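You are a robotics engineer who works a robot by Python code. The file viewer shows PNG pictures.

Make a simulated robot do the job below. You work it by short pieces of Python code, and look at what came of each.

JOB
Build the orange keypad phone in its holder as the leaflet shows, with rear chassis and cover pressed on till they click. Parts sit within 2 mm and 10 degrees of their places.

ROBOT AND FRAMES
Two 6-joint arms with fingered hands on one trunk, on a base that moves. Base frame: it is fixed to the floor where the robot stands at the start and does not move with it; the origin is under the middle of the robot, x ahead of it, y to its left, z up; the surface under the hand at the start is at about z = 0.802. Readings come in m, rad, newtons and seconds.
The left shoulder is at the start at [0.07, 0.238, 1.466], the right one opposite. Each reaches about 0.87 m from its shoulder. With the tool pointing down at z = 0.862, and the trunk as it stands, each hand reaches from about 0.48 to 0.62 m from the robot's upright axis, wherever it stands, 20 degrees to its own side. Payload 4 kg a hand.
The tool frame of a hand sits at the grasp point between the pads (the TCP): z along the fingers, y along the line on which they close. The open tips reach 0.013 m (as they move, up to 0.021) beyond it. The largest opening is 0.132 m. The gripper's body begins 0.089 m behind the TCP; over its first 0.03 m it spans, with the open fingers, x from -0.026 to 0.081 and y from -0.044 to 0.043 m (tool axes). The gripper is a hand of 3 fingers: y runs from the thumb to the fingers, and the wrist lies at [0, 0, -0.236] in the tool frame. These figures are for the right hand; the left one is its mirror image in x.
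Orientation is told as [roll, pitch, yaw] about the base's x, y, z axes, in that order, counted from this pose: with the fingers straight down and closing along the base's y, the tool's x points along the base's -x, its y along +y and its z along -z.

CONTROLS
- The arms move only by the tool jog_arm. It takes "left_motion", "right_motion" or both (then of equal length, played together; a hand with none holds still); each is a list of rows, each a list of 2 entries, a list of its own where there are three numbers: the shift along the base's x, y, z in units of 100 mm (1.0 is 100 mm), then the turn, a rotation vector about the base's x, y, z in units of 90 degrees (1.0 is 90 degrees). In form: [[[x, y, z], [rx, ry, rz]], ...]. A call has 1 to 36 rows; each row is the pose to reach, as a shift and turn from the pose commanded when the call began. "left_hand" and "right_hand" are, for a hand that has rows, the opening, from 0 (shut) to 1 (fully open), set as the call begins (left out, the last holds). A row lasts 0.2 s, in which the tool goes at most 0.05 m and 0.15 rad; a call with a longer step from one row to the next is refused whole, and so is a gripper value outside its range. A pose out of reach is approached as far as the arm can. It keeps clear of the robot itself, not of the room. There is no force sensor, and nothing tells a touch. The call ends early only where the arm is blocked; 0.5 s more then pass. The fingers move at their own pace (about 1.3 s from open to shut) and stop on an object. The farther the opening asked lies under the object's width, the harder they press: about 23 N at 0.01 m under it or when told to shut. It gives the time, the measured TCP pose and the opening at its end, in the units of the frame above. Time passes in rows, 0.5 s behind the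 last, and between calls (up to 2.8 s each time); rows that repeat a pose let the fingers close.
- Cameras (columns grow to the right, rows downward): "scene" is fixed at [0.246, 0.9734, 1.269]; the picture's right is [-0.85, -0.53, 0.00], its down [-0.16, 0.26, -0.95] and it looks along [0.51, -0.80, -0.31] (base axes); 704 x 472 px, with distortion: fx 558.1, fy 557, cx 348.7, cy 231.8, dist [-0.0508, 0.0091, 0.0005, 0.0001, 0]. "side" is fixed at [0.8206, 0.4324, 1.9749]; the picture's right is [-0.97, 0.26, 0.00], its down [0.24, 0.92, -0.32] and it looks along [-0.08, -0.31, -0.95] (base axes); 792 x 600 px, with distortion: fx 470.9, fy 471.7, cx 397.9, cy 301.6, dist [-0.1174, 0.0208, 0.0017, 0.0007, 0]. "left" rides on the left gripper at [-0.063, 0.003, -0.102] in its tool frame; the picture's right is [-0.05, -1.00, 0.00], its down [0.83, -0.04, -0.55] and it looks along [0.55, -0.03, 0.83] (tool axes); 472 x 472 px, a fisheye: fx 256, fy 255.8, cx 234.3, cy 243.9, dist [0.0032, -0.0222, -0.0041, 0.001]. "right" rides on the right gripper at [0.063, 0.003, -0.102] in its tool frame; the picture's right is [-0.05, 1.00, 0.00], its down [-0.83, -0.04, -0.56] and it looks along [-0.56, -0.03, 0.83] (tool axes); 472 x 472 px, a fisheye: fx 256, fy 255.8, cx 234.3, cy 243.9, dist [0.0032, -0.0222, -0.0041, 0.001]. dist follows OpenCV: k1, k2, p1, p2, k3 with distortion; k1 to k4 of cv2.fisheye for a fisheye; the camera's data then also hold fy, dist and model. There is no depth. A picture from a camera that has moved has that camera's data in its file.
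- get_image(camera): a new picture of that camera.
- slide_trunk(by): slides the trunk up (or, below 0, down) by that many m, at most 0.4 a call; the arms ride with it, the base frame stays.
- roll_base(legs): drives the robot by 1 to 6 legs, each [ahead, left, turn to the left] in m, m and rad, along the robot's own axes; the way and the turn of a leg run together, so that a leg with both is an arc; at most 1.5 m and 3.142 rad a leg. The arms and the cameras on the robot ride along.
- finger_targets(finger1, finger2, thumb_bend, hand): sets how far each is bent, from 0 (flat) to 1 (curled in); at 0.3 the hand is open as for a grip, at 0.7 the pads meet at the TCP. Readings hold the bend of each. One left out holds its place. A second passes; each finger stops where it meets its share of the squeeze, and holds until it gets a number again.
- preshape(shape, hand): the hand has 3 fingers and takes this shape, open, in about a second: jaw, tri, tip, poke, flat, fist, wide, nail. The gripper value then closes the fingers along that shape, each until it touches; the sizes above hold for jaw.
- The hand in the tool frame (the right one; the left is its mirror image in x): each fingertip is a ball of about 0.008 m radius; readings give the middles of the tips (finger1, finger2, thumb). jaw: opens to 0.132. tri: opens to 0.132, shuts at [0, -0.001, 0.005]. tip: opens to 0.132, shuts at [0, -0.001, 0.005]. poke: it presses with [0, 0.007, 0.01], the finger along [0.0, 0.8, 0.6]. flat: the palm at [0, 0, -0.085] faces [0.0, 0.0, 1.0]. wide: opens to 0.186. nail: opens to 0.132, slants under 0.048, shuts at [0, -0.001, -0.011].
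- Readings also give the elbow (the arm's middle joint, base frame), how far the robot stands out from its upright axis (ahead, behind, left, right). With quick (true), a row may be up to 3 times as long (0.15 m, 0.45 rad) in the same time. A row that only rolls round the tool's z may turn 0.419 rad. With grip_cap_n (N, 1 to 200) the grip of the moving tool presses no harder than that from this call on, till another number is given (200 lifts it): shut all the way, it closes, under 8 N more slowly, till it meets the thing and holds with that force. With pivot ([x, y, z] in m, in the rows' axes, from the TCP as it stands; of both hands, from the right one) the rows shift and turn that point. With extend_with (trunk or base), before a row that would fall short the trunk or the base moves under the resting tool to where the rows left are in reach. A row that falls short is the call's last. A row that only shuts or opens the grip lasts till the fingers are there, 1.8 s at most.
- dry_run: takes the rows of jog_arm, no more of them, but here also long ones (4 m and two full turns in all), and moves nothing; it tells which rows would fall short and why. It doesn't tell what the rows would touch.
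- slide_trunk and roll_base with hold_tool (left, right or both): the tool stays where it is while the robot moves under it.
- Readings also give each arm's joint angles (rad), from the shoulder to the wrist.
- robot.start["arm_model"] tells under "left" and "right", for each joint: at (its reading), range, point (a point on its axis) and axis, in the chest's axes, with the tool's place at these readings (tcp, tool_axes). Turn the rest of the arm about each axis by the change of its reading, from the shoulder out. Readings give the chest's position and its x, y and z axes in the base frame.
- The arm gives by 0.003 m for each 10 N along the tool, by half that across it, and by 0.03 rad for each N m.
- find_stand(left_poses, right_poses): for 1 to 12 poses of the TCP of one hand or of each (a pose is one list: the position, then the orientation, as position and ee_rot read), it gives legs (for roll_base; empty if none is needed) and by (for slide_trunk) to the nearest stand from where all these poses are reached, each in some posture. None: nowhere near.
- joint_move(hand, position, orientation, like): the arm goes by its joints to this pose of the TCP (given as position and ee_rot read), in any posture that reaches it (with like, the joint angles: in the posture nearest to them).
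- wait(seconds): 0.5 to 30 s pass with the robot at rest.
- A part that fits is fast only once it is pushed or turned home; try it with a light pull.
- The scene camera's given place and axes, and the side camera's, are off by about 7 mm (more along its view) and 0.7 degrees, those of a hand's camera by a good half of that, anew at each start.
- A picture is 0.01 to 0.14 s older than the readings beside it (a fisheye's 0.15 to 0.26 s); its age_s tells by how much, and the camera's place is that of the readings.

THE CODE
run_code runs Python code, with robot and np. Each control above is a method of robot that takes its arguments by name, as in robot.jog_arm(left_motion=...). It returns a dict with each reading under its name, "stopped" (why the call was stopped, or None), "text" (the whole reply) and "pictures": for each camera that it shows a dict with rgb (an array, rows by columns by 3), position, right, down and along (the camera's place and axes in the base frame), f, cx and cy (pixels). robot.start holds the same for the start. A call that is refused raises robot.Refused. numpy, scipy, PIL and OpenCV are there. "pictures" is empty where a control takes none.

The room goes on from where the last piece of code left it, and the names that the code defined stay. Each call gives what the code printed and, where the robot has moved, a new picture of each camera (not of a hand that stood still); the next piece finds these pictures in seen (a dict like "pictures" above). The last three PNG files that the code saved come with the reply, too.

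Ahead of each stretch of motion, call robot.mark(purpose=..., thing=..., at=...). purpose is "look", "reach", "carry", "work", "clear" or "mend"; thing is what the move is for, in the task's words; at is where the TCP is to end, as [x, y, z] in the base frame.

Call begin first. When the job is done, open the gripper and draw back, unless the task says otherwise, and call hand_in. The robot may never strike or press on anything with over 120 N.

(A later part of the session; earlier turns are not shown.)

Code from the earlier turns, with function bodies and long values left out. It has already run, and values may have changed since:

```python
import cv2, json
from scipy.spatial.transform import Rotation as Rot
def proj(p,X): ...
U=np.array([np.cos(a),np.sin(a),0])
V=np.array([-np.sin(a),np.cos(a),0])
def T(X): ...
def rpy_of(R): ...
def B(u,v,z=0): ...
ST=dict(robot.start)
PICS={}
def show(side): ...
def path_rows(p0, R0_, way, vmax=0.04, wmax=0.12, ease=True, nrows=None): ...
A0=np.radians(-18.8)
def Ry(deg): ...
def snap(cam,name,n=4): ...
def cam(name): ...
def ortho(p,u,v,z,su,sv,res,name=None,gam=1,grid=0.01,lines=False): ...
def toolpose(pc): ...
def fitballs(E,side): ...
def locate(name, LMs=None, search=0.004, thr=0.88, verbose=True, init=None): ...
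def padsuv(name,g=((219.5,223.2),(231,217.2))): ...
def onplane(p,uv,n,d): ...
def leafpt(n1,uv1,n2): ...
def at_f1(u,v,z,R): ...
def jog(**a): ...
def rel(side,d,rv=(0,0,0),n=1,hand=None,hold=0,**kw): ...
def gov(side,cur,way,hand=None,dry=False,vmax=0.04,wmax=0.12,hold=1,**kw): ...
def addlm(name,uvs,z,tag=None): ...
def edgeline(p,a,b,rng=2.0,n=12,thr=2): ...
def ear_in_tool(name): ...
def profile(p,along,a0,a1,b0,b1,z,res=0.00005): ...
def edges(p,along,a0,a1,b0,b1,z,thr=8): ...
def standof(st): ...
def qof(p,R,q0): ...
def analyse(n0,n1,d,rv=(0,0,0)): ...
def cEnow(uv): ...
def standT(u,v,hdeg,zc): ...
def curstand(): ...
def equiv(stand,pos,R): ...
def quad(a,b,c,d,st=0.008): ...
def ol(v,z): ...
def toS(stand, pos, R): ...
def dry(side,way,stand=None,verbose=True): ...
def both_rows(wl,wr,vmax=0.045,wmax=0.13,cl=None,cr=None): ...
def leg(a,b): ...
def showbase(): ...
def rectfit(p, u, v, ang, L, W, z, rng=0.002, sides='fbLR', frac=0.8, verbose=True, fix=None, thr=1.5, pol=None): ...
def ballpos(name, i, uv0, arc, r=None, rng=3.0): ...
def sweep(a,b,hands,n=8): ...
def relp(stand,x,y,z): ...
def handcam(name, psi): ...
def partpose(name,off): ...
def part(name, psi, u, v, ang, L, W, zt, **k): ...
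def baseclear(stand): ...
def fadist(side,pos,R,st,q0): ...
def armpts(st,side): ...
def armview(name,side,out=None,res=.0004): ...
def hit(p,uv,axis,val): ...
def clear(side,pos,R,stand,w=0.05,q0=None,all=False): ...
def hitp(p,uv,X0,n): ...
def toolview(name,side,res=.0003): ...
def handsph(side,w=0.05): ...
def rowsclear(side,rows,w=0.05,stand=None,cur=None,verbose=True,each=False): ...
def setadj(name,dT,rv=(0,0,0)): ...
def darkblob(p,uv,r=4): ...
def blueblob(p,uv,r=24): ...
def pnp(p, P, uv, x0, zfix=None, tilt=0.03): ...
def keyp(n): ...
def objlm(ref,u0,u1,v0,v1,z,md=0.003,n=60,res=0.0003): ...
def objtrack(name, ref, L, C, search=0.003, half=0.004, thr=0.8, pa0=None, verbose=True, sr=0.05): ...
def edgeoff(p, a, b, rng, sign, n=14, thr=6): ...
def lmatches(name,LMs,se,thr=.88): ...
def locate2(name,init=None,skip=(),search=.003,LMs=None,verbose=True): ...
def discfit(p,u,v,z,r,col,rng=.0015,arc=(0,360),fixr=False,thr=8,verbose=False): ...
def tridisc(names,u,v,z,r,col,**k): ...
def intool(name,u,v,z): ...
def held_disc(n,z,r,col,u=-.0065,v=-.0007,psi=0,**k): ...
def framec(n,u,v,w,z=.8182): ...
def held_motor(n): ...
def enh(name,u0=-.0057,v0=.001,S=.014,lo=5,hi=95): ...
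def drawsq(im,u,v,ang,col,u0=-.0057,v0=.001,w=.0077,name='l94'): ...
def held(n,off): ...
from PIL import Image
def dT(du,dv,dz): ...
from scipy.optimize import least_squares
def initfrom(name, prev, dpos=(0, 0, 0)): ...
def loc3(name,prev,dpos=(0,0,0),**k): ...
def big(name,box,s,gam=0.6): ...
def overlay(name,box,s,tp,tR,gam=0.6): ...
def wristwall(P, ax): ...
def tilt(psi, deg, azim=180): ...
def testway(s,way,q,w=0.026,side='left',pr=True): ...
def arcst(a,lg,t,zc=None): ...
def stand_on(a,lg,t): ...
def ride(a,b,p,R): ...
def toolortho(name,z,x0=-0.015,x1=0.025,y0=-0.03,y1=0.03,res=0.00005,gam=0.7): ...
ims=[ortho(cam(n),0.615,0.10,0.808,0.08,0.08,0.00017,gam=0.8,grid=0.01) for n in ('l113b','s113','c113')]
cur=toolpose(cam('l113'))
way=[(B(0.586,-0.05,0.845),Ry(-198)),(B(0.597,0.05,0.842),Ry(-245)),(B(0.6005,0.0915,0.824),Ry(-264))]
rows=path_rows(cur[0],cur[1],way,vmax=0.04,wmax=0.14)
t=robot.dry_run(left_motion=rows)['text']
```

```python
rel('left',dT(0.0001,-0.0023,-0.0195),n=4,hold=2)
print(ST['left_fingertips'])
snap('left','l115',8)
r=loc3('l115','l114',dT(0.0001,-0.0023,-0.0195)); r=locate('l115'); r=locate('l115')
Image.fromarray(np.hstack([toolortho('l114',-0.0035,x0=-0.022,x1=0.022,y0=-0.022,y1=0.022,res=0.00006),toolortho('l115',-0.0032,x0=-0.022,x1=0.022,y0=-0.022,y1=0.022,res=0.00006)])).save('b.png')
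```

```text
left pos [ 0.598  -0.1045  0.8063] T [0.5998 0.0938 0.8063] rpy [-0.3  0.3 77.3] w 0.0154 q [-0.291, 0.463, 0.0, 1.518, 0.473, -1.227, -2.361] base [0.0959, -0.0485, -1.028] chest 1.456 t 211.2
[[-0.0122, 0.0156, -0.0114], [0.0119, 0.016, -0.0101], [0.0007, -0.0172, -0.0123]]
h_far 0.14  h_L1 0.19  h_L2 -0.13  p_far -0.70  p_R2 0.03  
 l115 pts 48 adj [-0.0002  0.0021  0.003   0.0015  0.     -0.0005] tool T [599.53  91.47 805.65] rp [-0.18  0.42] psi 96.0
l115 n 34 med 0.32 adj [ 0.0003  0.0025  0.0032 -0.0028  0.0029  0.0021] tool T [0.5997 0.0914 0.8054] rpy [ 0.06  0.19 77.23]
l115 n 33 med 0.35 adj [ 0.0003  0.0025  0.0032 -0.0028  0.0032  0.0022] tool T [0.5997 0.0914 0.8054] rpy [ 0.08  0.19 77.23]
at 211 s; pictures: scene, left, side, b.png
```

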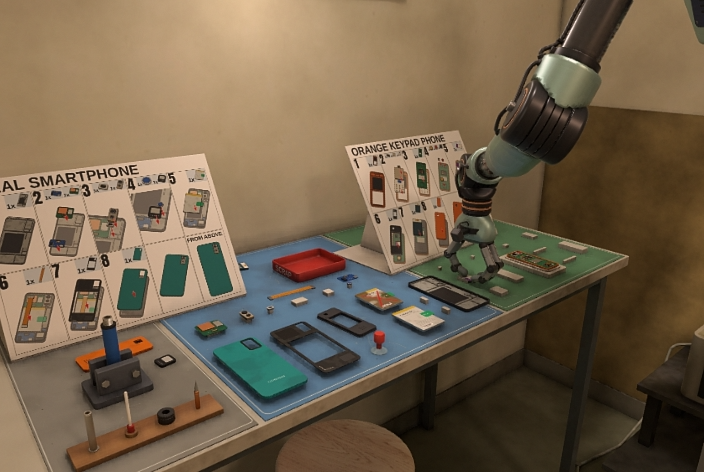

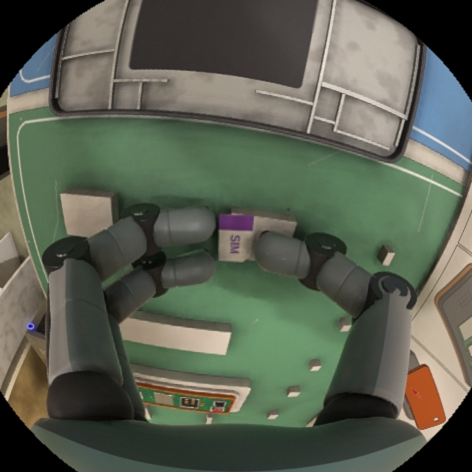

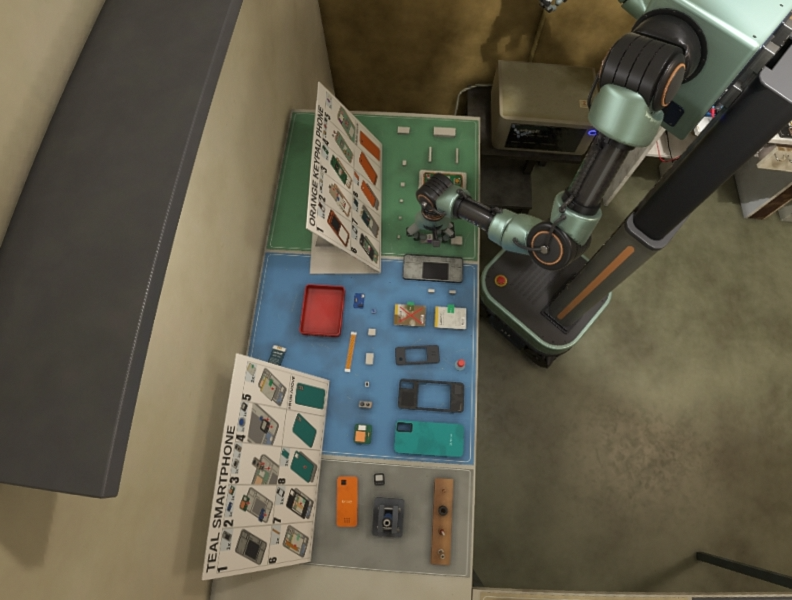

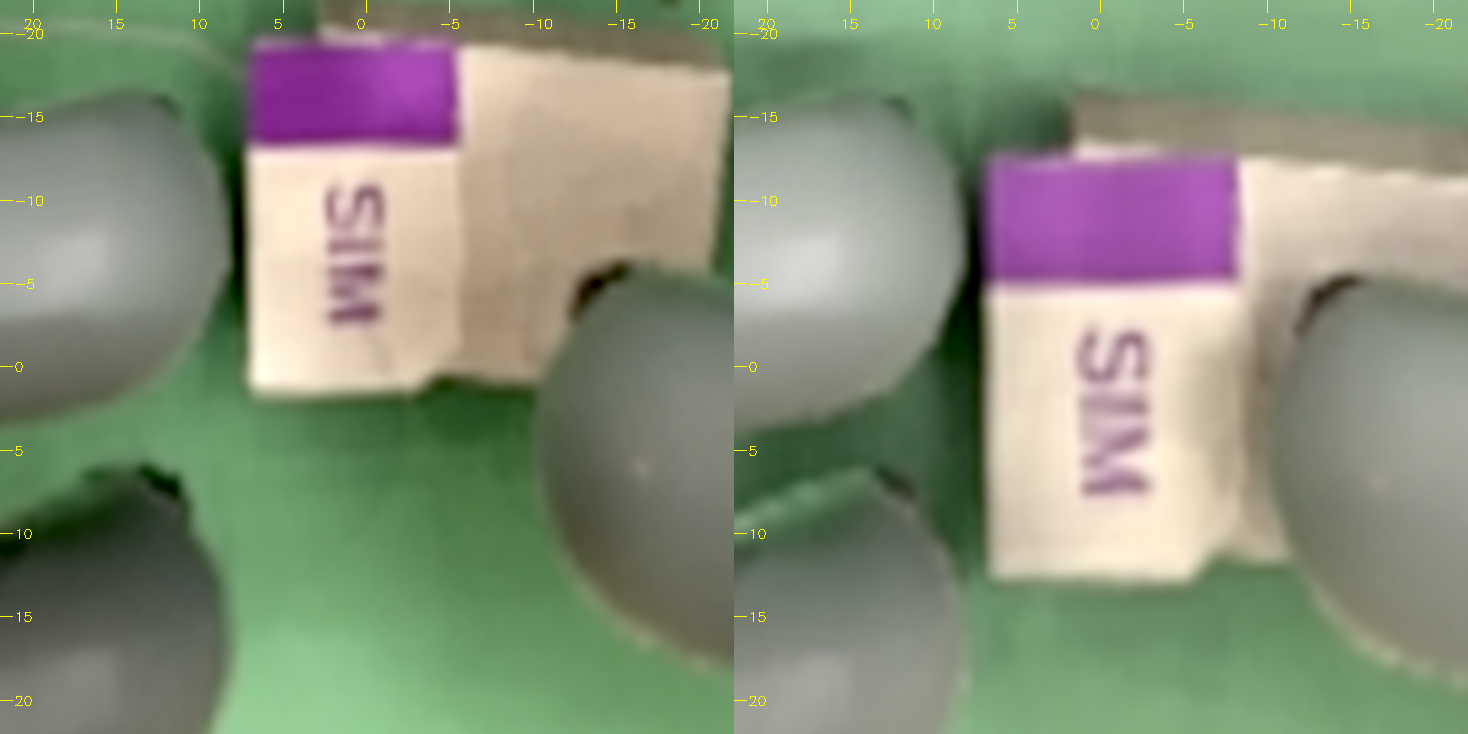

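```python
rel('left',(0,0,0),n=1,hand=0.0,hold=2,grip_cap_n=5)
print(ST['left_fingertips'],ST['left_bend'])
snap('left','l116',8); initfrom('l116','l115')
def tview(n,z=-0.0032): return toolortho(n,z,x0=-0.022,x1=0.022,y0=-0.022,y1=0.022,res=0.00006)
Image.fromarray(np.hstack([tview('l115'),tview('l116')])).save('b.png')
```

```text
left pos [ 0.5977 -0.105   0.8063] T [0.5997 0.0932 0.8063] rpy [-0.2  0.3 77.3] w 0.007 q [-0.291, 0.463, 0.0, 1.52, 0.473, -1.227, -2.361] base [0.0959, -0.0485, -1.028] chest 1.4559 t 212.4
[[-0.012, 0.0109, -0.0106], [0.0121, 0.0106, -0.0103], [0.0007, -0.0125, -0.0121]] [0.73, 0.73, 0.58]
at 212 s; pictures: scene, left, side, b.png
```

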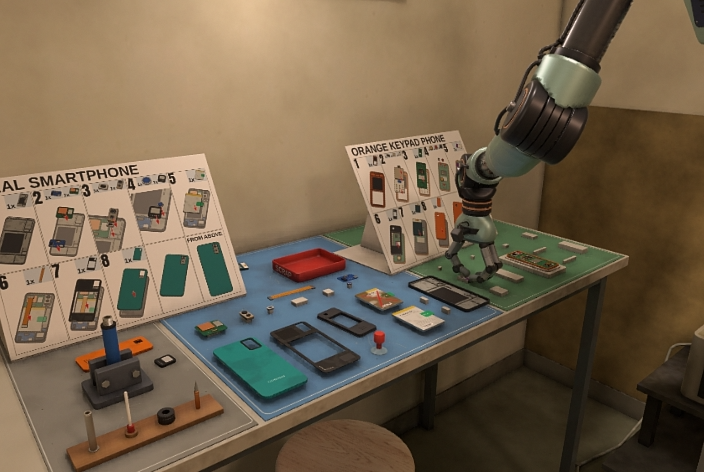

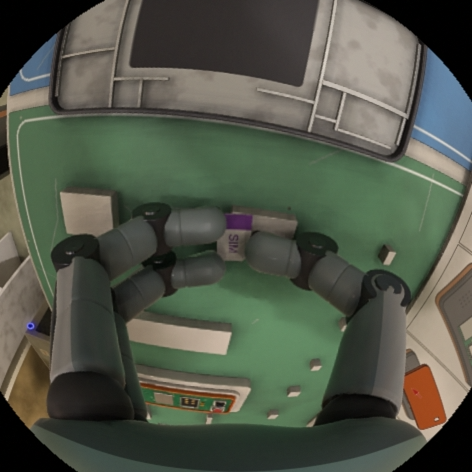

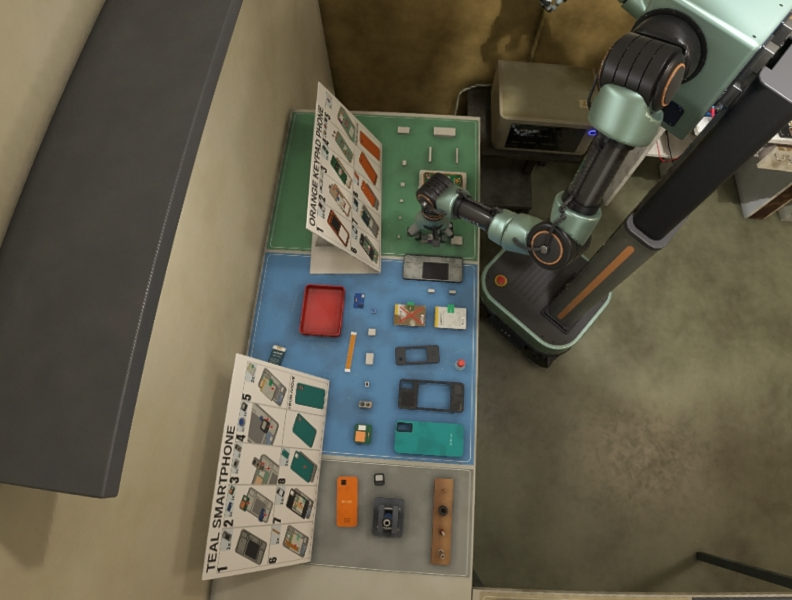

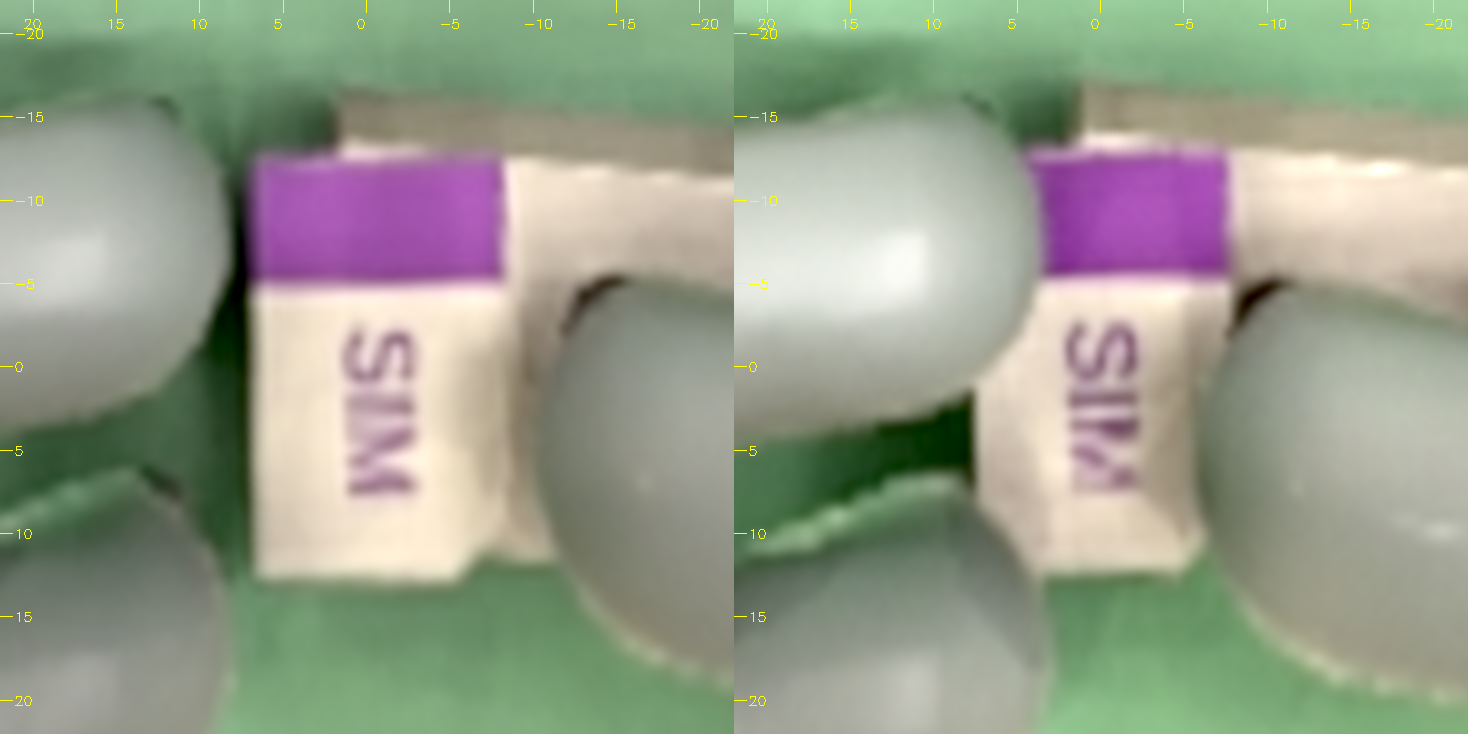

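```python
robot.mark(purpose='carry', thing='SIM card', at=[float(x) for x in B(0.586,-0.093,0.815)])
rel('left',(0,0,0.018),n=3,hold=1)
print(ST['left_fingertips'],ST['left_bend'])
snap('left','l117',8)
r=loc3('l117','l115',(0,0,0.018),search=0.005); r=locate('l117')
Image.fromarray(np.hstack([tview('l116'),tview('l117')])).save('b.png')
```

```text
left pos [ 0.5984 -0.1048  0.8248] T [0.6002 0.0936 0.8248] rpy [-0.2  0.3 77.3] w 0.0049 q [-0.318, 0.496, 0.0, 1.593, 0.496, -1.267, -2.327] base [0.0959, -0.0485, -1.028] chest 1.4559 t 213.6
[[-0.012, 0.0099, -0.0109], [0.0127, 0.009, -0.0107], [0.0, -0.012, -0.0117]] [0.74, 0.74, 0.88]
h_far 0.14  h_L1 0.07  h_L2 -0.51  p_far -0.50  p_R2 -0.11  
 l117 pts 67 adj [-0.0005  0.0015  0.0029  0.0007 -0.0009  0.0003] tool T [599.07  90.75 823.83] rp [-0.07  0.47] psi 96.06
l117 n 50 med 0.49 adj [-0.0006  0.0019  0.003  -0.0015 -0.001  -0.0003] tool T [0.599  0.0906 0.8238] rpy [-0.09  0.34 77.24]
at 214 s; pictures: scene, left, side, b.png
```

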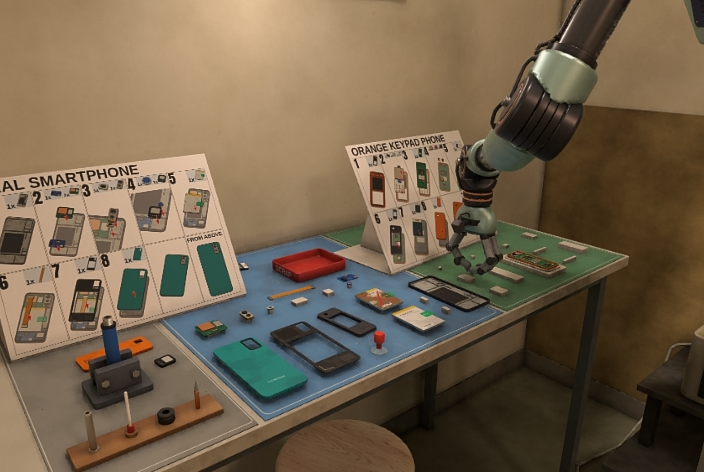

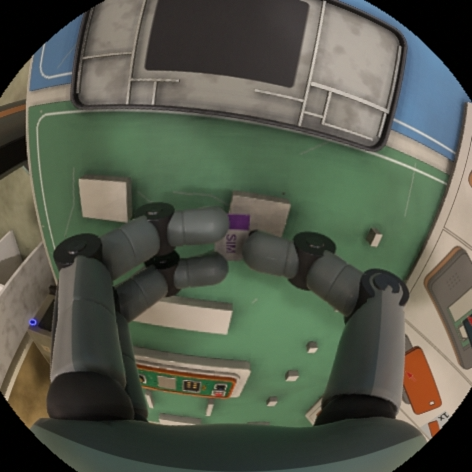

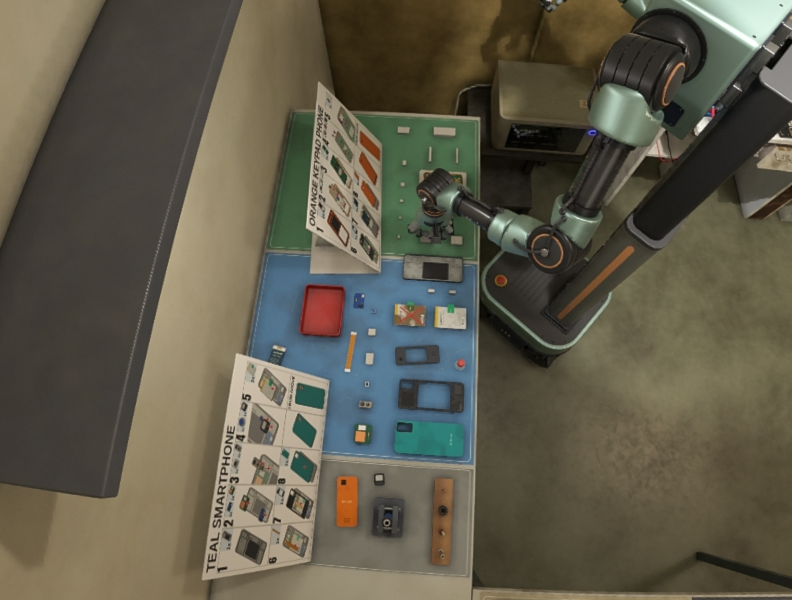

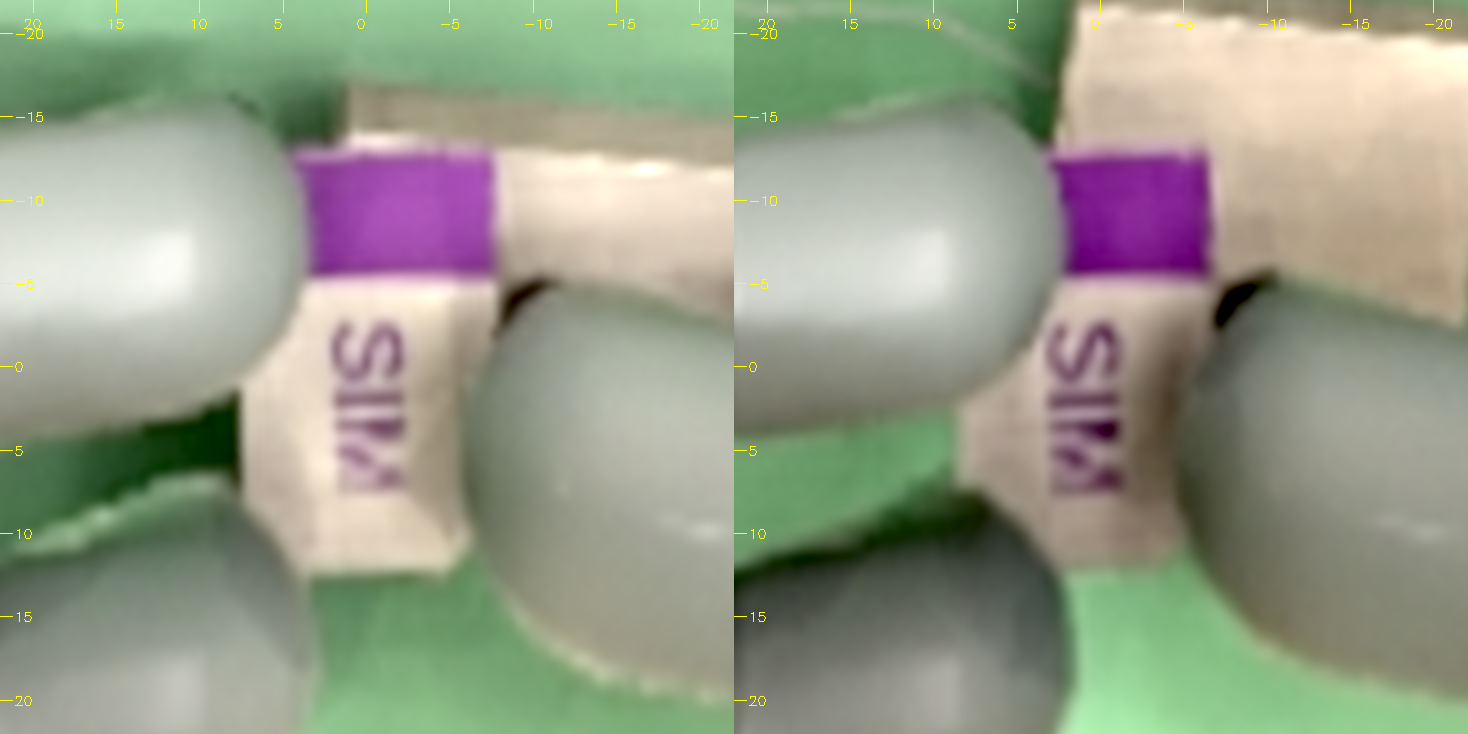

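```python
for n in ('l79','l81','l74'): rectfit(cam(n),0.5859,-0.09305,89.5,0.0284,0.0183,0.8172,rng=0.0006,frac=0.7)
cur=toolpose(cam('l117'))
way=[(B(0.593,0.0,0.831),Ry(-268)),(B(0.5875,-0.078,0.828),Ry(-271.3)),(B(0.58675,-0.0934,0.8215),Ry(-271.9))]
rows=path_rows(cur[0],cur[1],way,vmax=0.025)
o=rowsclear('left',rows,w=0.006,cur=cur)
r=jog(left_motion=rows+[rows[-1]]); show('left')
print(ST['left_fingertips'])
snap('left','l118',8)
r=locate('l118',search=0.008); r=locate2('l118'); r=locate2('l118')
Image.fromarray(np.hstack([tview('l117'),tview('l118')])).save('b.png')
```

```text
rect u 585.95 v -92.96 ang 89.66 L 28.40 W 18.29 {'f': 25, 'b': 25, 'L': 23, 'R': 25}
rect u 585.91 v -93.06 ang 89.78 L 28.44 W 18.36 {'f': 25, 'b': 24, 'L': 24, 'R': 25}
rect u 586.02 v -92.98 ang 89.41 L 28.56 W 18.42 {'f': 25, 'b': 18, 'L': 17, 'R': 24}
left 9 rows; min clear (d,sphere,row) {} ikerr 0.0 q6 min -1.44 q2 0.03 0.45 elbow min 1.37 q7 -2.48 -2.34
left pos [ 0.527  -0.2757  0.8226] T [ 0.5877 -0.0912  0.8226] rpy [-0.1 -0.2 69.6] w 0.0018 q [0.023, 0.035, 0.0, 1.395, 0.033, -1.415, -2.478] base [0.0959, -0.0485, -1.028] chest 1.4562 t 216.3
[[-0.0121, 0.0086, -0.0112], [0.0123, 0.0085, -0.0114], [0.0003, -0.0104, -0.0119]]
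l118 n 15 med 0.34 adj [-0.0002  0.0024  0.0033  0.0042  0.0025 -0.0041] tool T [ 0.5872 -0.0936  0.8217] rpy [-0.07  0.08 69.34]
h_far 0.17  h_near 0.04  h_L1 0.09  h_L2 -0.20  h_R1 0.11  p_far -0.06  p_near -0.11  p_R1 -0.01  p_R2 -0.19  
 l118 pts 16 adj [-0.      0.0027  0.0032  0.0026  0.0044 -0.0029] tool T [587.14 -93.59 821.83] rp [ 0.07 -0.  ] psi 88.13
h_far 0.17  h_near 0.03  h_L1 0.10  h_L2 -0.20  h_R1 0.11  p_far -0.06  p_near -0.10  p_R1 -0.01  p_R2 -0.20  
 l118 pts 16 adj [-0.      0.0027  0.0032  0.0026  0.0045 -0.0029] tool T [587.15 -93.59 821.83] rp [ 0.07 -0.  ] psi 88.13
at 216 s; pictures: scene, left, side, b.png
```

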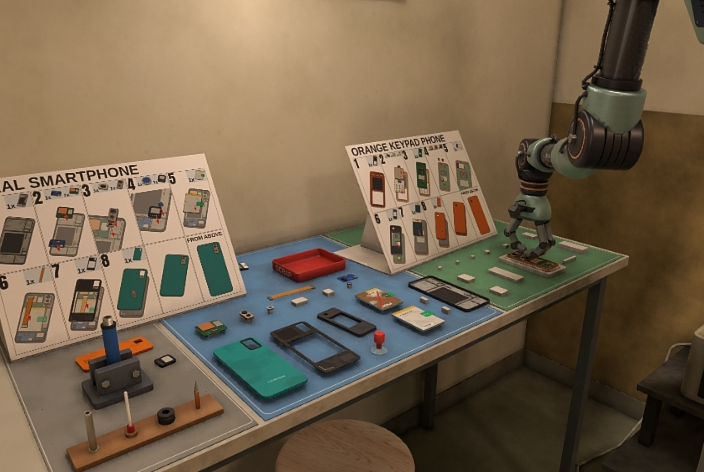

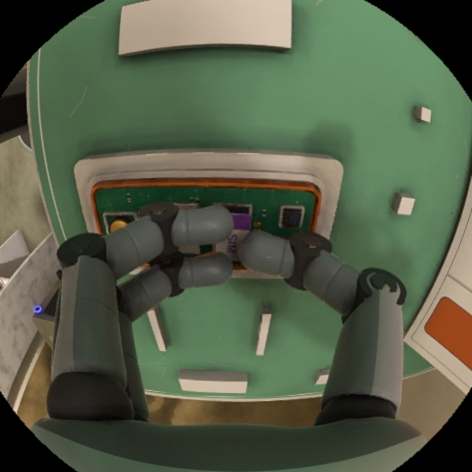

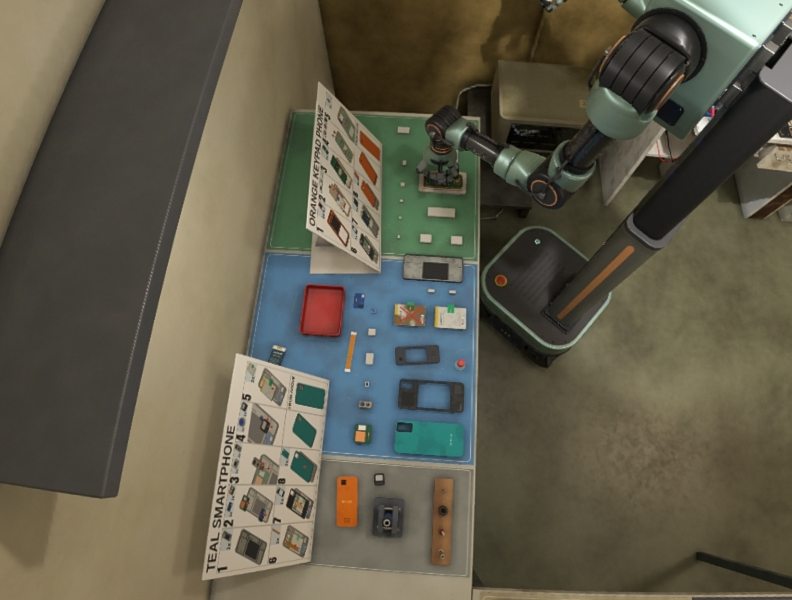

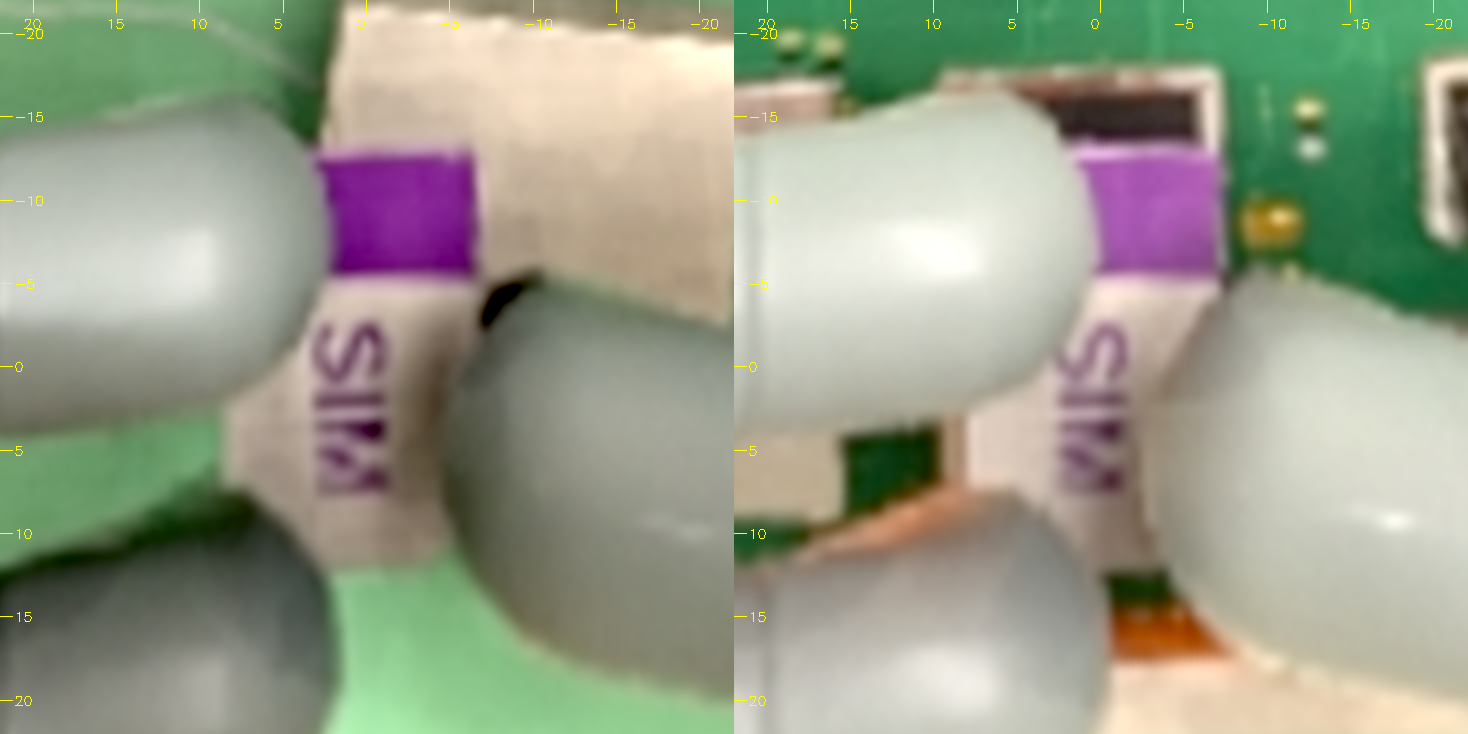

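```python
def tool_uv(name,Pt):
    c=cam(name); tp,tR=toolpose(c)
    return proj(c,tp+Pt.reshape(-1,3)@tR.T).reshape(Pt.shape[:-1]+(2,))
def sampf(name,uv,blur=0):
    im=np.array(PICS[name]['fl'],np.float32)
    if blur: im=cv2.GaussianBlur(im,(0,0),blur)
    return cv2.remap(im,uv[...,0].astype(np.float32),uv[...,1].astype(np.float32),cv2.INTER_CUBIC)
# SIM's own frame from l115 (flat)
c=cam('l115'); tp,tR=toolpose(c)
x=rectfit(c,0.6004,0.091,96.2,0.025,0.015,tp[2]+0.0034,rng=0.0008,frac=0.5,sides='fbL'); 
x=rectfit(c,0.6004,0.091,96.2,0.025,0.015,tp[2]+0.0034,rng=0.0008,frac=0.5,sides='fbLR'); intool('l115',x[0],x[1],tp[2]+0.0034)
print(np.degrees(rpy_of(tR))[2]-np.degrees(A0))
def simfit(name,p0,mask_fn,free=(0,1,2,3,4,5),ref='l115',refpose=(0.0001,-0.0007,-0.0034,0.0)):
    a,b=np.meshgrid(np.arange(-0.0122,0.0123,0.0002),np.arange(-0.0072,0.0073,0.0002),indexing='ij')
    Q=np.stack([a,b,0*a],-1)
    Rr=Rot.from_euler('z',refpose[3],degrees=True).as_matrix()
    A=sampf(ref,tool_uv(ref,Q@Rr.T+np.array(refpose[:3])),0.4)
    M=mask_fn(a,b)
    def feat(I):
        g=np.log(I[...,1]+5)-0.5*np.log(I[...,0]+5)-0.5*np.log(I[...,2]+5)   # purpleness
        return g
    fa=feat(A)[M]
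    def f(y):
        p=np.array(p0,float); p[list(free)]=y
        R=Rot.from_rotvec(p[3:]).as_matrix()
        fb=feat(sampf(name,tool_uv(name,Q@R.T+p[:3]),0.4))[M]
        G=np.c_[fb,np.ones(len(fb)),a[M]*100,b[M]*100]; k=np.linalg.lstsq(G,fa,rcond=None)[0]
        return G@k-fa
    sc=np.array([1e-3]*3+[0.03]*3)[list(free)]
    s=least_squares(lambda z:f(np.array(p0)[list(free)]+(z-1)*sc),np.ones(len(free)),diff_step=0.08)
    p=np.array(p0,float); p[list(free)]+= (s.x-1)*sc
    print(name,'SIM in tool',(p[:3]*1000).round(2),'rot',np.degrees(p[3:]).round(2),'rms',np.sqrt(np.mean(s.fun**2)).round(4))
    return p
mk=lambda a,b:((b<-0.0008)&(a<-0.0045))|((a>=-0.0045)&(a<0.0095)&(b>-0.0028)&(b<0.0028)&((a>0.001)|(b<0.001)))
p=simfit('l118',[-0.0004,0.00035,-0.0034,0,0,0],mk,free=(0,1,5))
p=simfit('l118',p,mk,free=(0,1,2,5))
p=simfit('l118',p,mk)
p=simfit('l117',[-0.0004,0.00085,-0.0034,0,0,0],mk,free=(0,1,5))
p=simfit('l117',p,mk,free=(0,1,2,5))
```

```text
rect u 600.29 v 91.57 ang 95.07 L 25.10 W 15.00 {'f': 23, 'b': 25, 'L': 25}
rect u 600.37 v 91.60 ang 96.02 L 25.03 W 15.22 {'f': 22, 'b': 23, 'L': 23, 'R': 13}
in tool [-0.07 -0.72 -3.4 ]
96.0267939467152
l118 SIM in tool [-0.4   0.58 -3.4 ] rot [0.   0.   1.03] rms 0.032
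l118 SIM in tool [-0.4   0.58 -3.4 ] rot [0.   0.   1.03] rms 0.032
l118 SIM in tool [ 0.73  0.47 -1.51] rot [3.99 3.68 1.26] rms 0.0281
l117 SIM in tool [-0.3   1.07 -3.4 ] rot [0.   0.   0.68] rms 0.0208
l117 SIM in tool [-0.3   1.07 -3.4 ] rot [0.   0.   0.68] rms 0.0208
at 216 s; pictures: none, as the robot has not moved
```

```python
rel('left',dT(-0.0006,-0.0001,-0.0053),rv=(0,0,np.radians(2.4)),n=2,hold=2)
print(ST['left_fingertips'])
snap('left','l119',10)
r=loc3('l119','l118',(0,0,-0.0053)); r=locate2('l119'); r=locate2('l119')
p=simfit('l119',[-0.0007,0.00055,-0.0039,0.07,0,0.017],mk,free=(0,1,5))
def simworld(name,p):
    tp,tR=toolpose(cam(name)); X=T(tp+tR@p[:3]); d=tR@Rot.from_rotvec(p[3:]).as_matrix()@np.array([-1.0,0,0])
    print('SIM at',(X*1000).round(2),'dir',np.degrees(np.arctan2(d@V,d@U)).round(2))
simworld('l119',p)
Image.fromarray(np.hstack([tview('l118'),tview('l119')])).save('b.png')
```

```text
left pos [ 0.5264 -0.2753  0.8164] T [ 0.587  -0.091   0.8164] rpy [ 0.  -0.3 71.8] w 0.0018 q [0.028, 0.033, 0.0, 1.37, 0.03, -1.4, -2.438] base [0.0959, -0.0485, -1.028] chest 1.4562 t 217.2
[[-0.0121, 0.0086, -0.0112], [0.0123, 0.0085, -0.0114], [0.0003, -0.0104, -0.0119]]
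h_far 0.09  h_near -0.01  h_L1 0.42  h_L2 -0.32  h_R1 0.15  p_far 0.02  p_near -0.11  p_L1 0.14  p_R1 -0.10  
 l119 pts 4 adj [-0.0002  0.0053  0.0037 -0.0202  0.0104 -0.0161] tool T [586.9  -93.94 815.4 ] rp [ 0.13 -1.32] psi 89.45
h_far 0.03  h_near -0.04  h_L1 0.16  h_L2 -0.07  h_R1 -0.03  p_far -0.12  p_near -0.06  p_R1 0.01  
 l119 pts 15 adj [-0.0011  0.0019  0.0028  0.0017  0.0009 -0.0009] tool T [587.03 -92.89 815.64] rp [ 0.07 -0.07] psi 90.48
h_far 0.02  h_near -0.04  h_L1 0.16  h_L2 -0.06  h_R1 0.01  p_far -0.13  p_near -0.09  p_R1 0.01  
 l119 pts 15 adj [-0.001   0.0018  0.0028  0.0026  0.0015 -0.0007] tool T [587.07 -92.89 815.62] rp [ 0.11 -0.01] psi 90.47
l119 SIM in tool [-0.81  0.55 -3.9 ] rot [4.01 0.   1.04] rms 0.0287
SIM at [586.52 -92.09 819.52] dir 89.43
at 217 s; pictures: scene, left, side, b.png
```

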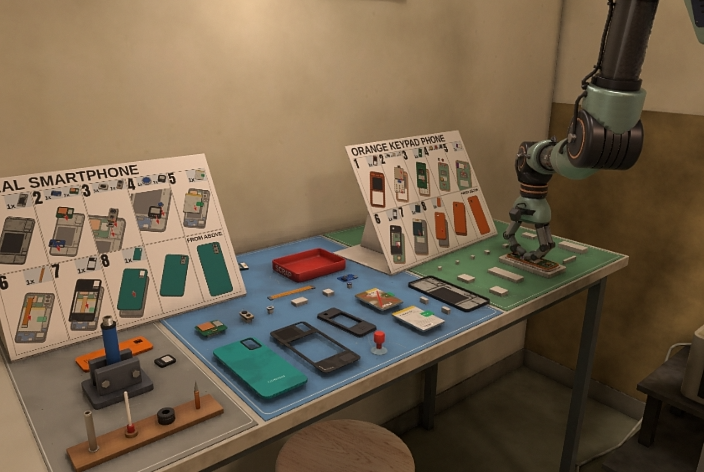

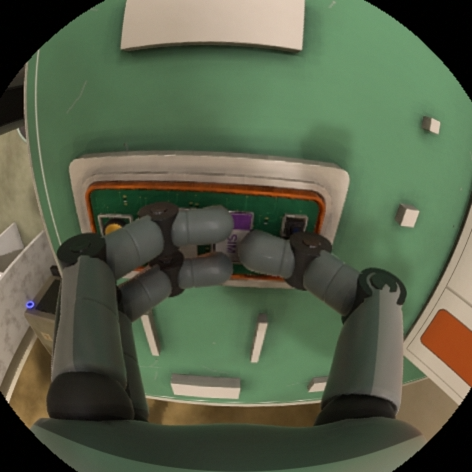

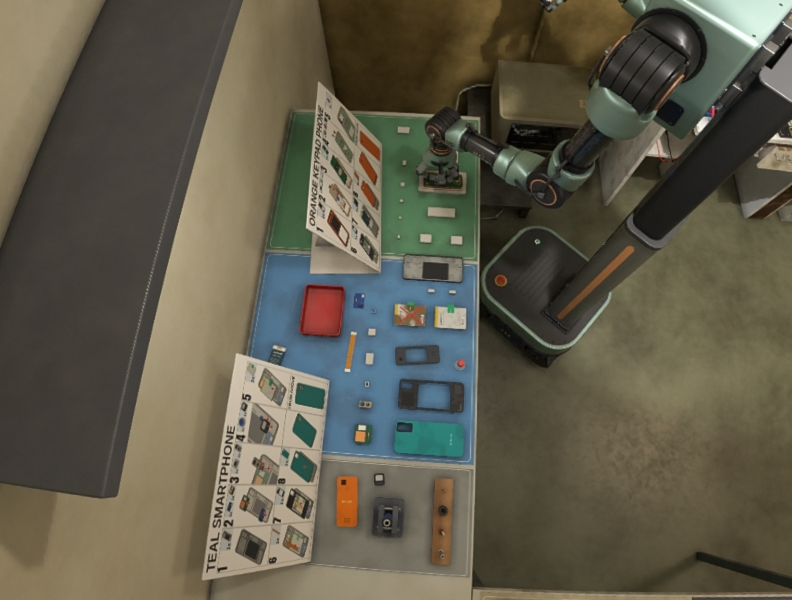

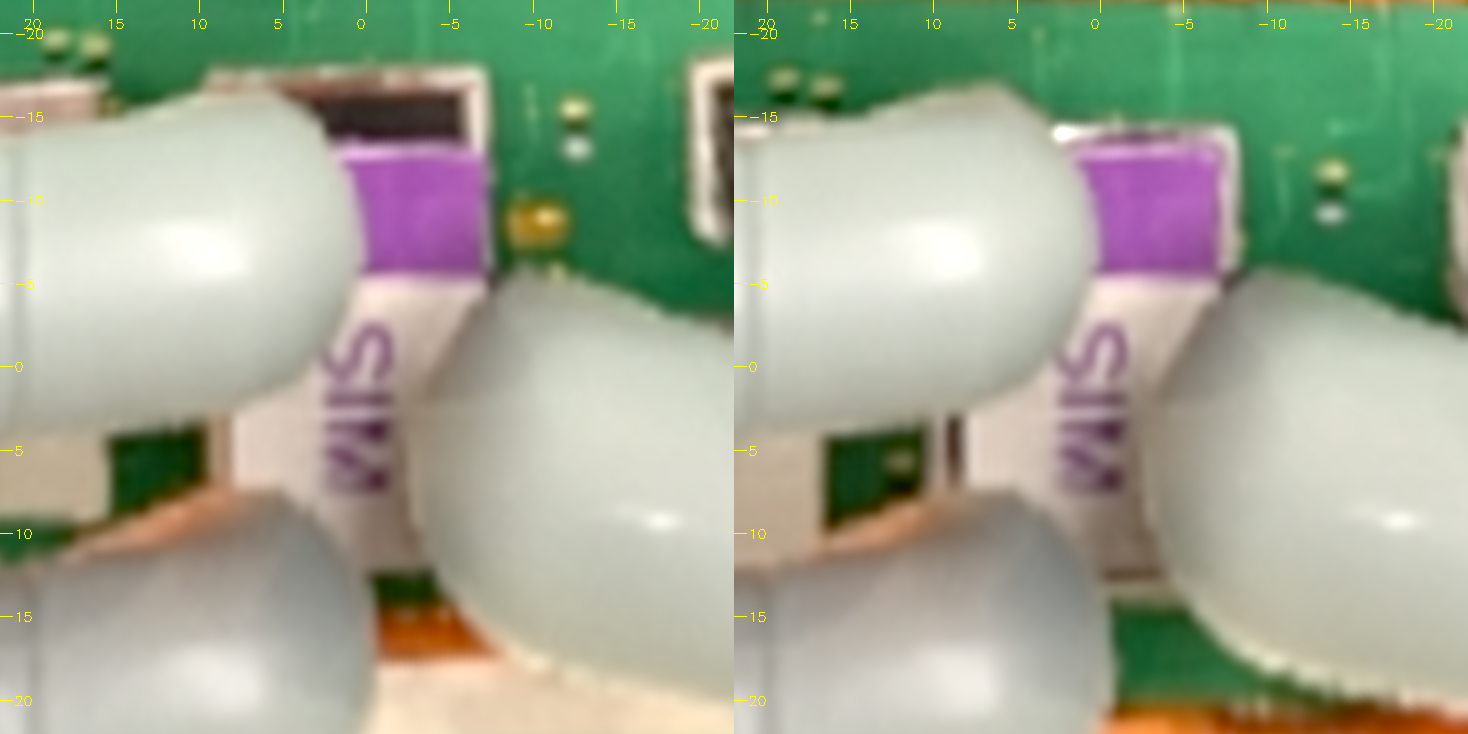

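```python
rel('left',dT(-0.0004,-0.0008,-0.0001),n=1,hold=2)
snap('left','l120',10)
r=loc3('l120','l119',dT(-0.0004,-0.0008,0),search=0.002); r=locate2('l120'); r=locate2('l120')
p=simfit('l120',[-0.0007,0.00055,-0.0037,0.07,0,0.017],mk,free=(0,1,5)); simworld('l120',p)
Image.fromarray(np.hstack([tview('l119'),tview('l120')])).save('b.png')
```

```text
left pos [ 0.5265 -0.276   0.8152] T [ 0.5874 -0.0916  0.8152] rpy [ 0.  -0.3 71.8] w 0.0018 q [0.031, 0.033, 0.0, 1.368, 0.03, -1.4, -2.438] base [0.0959, -0.0485, -1.028] chest 1.4563 t 218.1
h_far 0.07  h_near -0.06  h_L1 0.22  h_L2 -0.11  h_R1 -0.01  p_far -0.13  p_near -0.16  p_R1 -0.10  
 l120 pts 15 adj [-0.0018  0.0016  0.0031  0.0001  0.0013 -0.0022] tool T [586.76 -92.85 815.44] rp [ 0.06 -0.08] psi 90.47
h_far 0.06  h_near -0.06  h_L1 0.22  h_L2 -0.12  h_R1 -0.01  p_far -0.14  p_near -0.16  p_R1 -0.10  
 l120 pts 15 adj [-0.0018  0.0016  0.0031  0.0001  0.0014 -0.0022] tool T [586.76 -92.85 815.43] rp [ 0.06 -0.08] psi 90.47
h_far 0.06  h_near -0.06  h_L1 0.22  h_L2 -0.11  h_R1 -0.01  p_far -0.14  p_near -0.16  p_R1 -0.11  
 l120 pts 15 adj [-0.0018  0.0016  0.0031  0.0001  0.0014 -0.0022] tool T [586.76 -92.85 815.43] rp [ 0.06 -0.08] psi 90.47
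l120 SIM in tool [-0.71  0.49 -3.7 ] rot [4.01 0.   1.64] rms 0.0274
SIM at [586.27 -92.15 819.14] dir 88.83
at 218 s; pictures: scene, side, b.png
```

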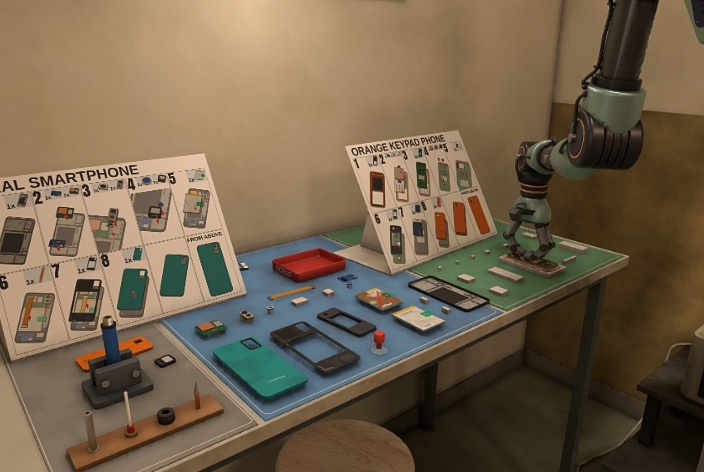

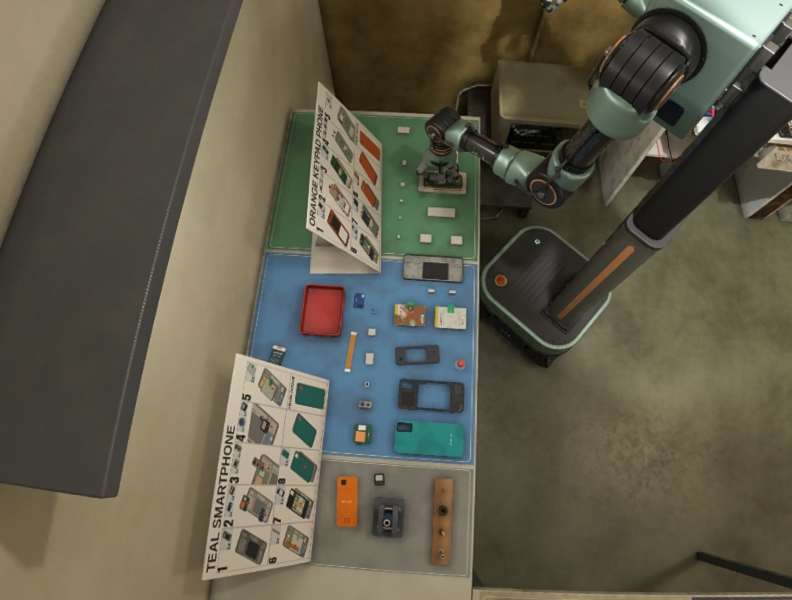

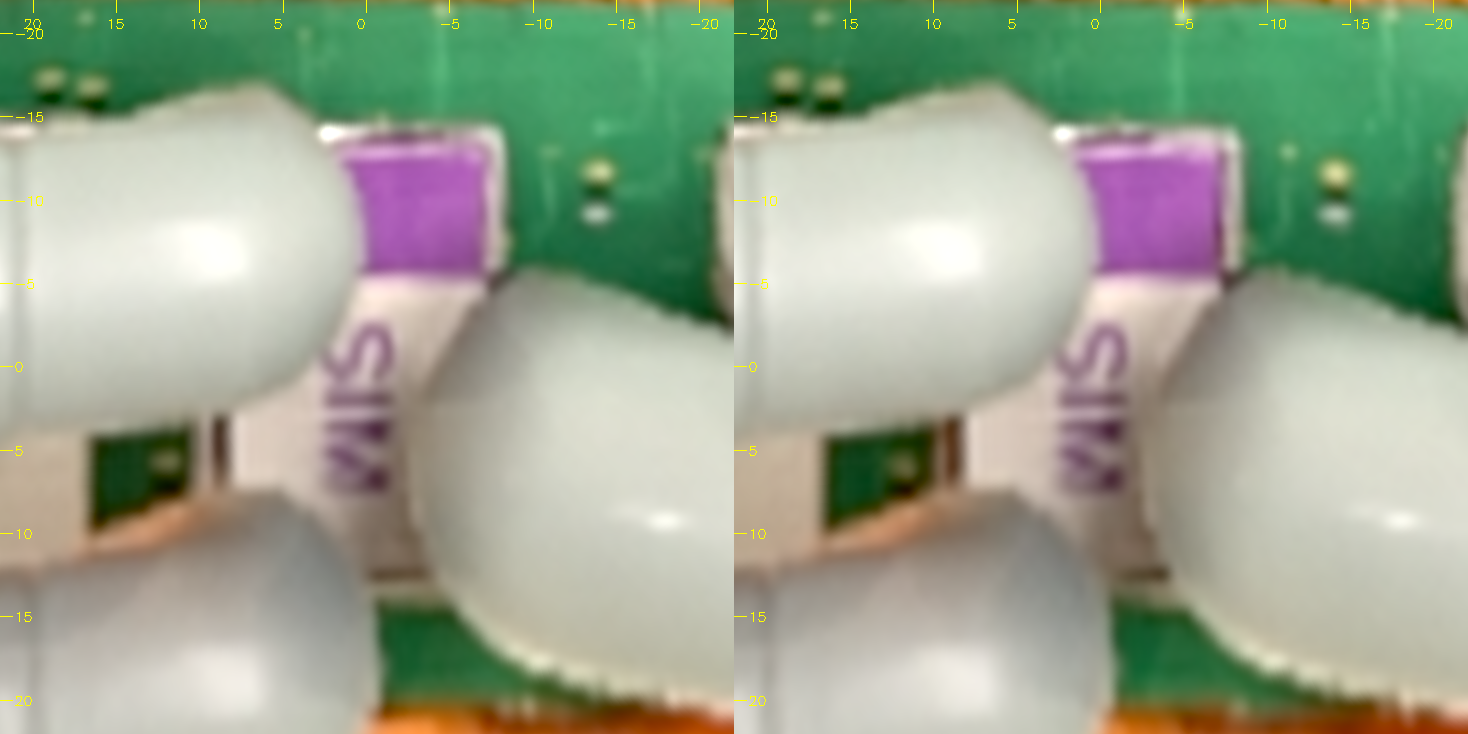

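```python
rel('left',dT(-0.0002,-0.0007,0.0),n=1,hold=2)
snap('left','l121',10)
r=loc3('l121','l120',dT(-0.0002,-0.0007,0),search=0.002); r=locate2('l121'); r=locate2('l121')
p=simfit('l121',[-0.0007,0.00055,-0.0037,0.07,0,0.017],mk,free=(0,1,5)); simworld('l121',p)
Image.fromarray(np.hstack([tview('l120'),tview('l121')])).save('b.png')
```

```text
left pos [ 0.5256 -0.276   0.8158] T [ 0.5865 -0.0919  0.8158] rpy [ 0.  -0.3 71.8] w 0.0018 q [0.033, 0.03, 0.0, 1.365, 0.026, -1.4, -2.438] base [0.0959, -0.0485, -1.028] chest 1.4562 t 218.8
h_far 0.04  h_near -0.00  h_L1 0.18  h_L2 -0.11  h_R1 -0.16  p_far -0.16  p_near -0.10  p_L1 0.00  p_R1 0.26  p_R2 0.27  
 l121 pts 15 adj [0.0009 0.0009 0.0033 0.0034 0.0051 0.0003] tool T [587.38 -94.8  815.7 ] rp [0.23 0.02] psi 90.4
h_far 0.04  h_near -0.00  h_L1 0.19  h_L2 -0.10  h_R1 -0.18  p_far -0.18  p_near -0.10  p_R1 0.26  p_R2 0.26  
 l121 pts 15 adj [0.0009 0.0009 0.0033 0.0034 0.005  0.0003] tool T [587.38 -94.8  815.7 ] rp [0.23 0.02] psi 90.4
h_far 0.04  h_near 0.00  h_L1 0.19  h_L2 -0.10  h_R1 -0.18  p_far -0.18  p_near -0.09  p_R1 0.26  p_R2 0.26  
 l121 pts 15 adj [0.0009 0.0009 0.0033 0.0034 0.005  0.0003] tool T [587.38 -94.8  815.7 ] rp [0.23 0.02] psi 90.4
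l121 SIM in tool [-0.66  0.59 -3.7 ] rot [4.01 0.   0.67] rms 0.029
SIM at [586.8  -94.14 819.4 ] dir 89.73
at 219 s; pictures: scene, side, b.png
```

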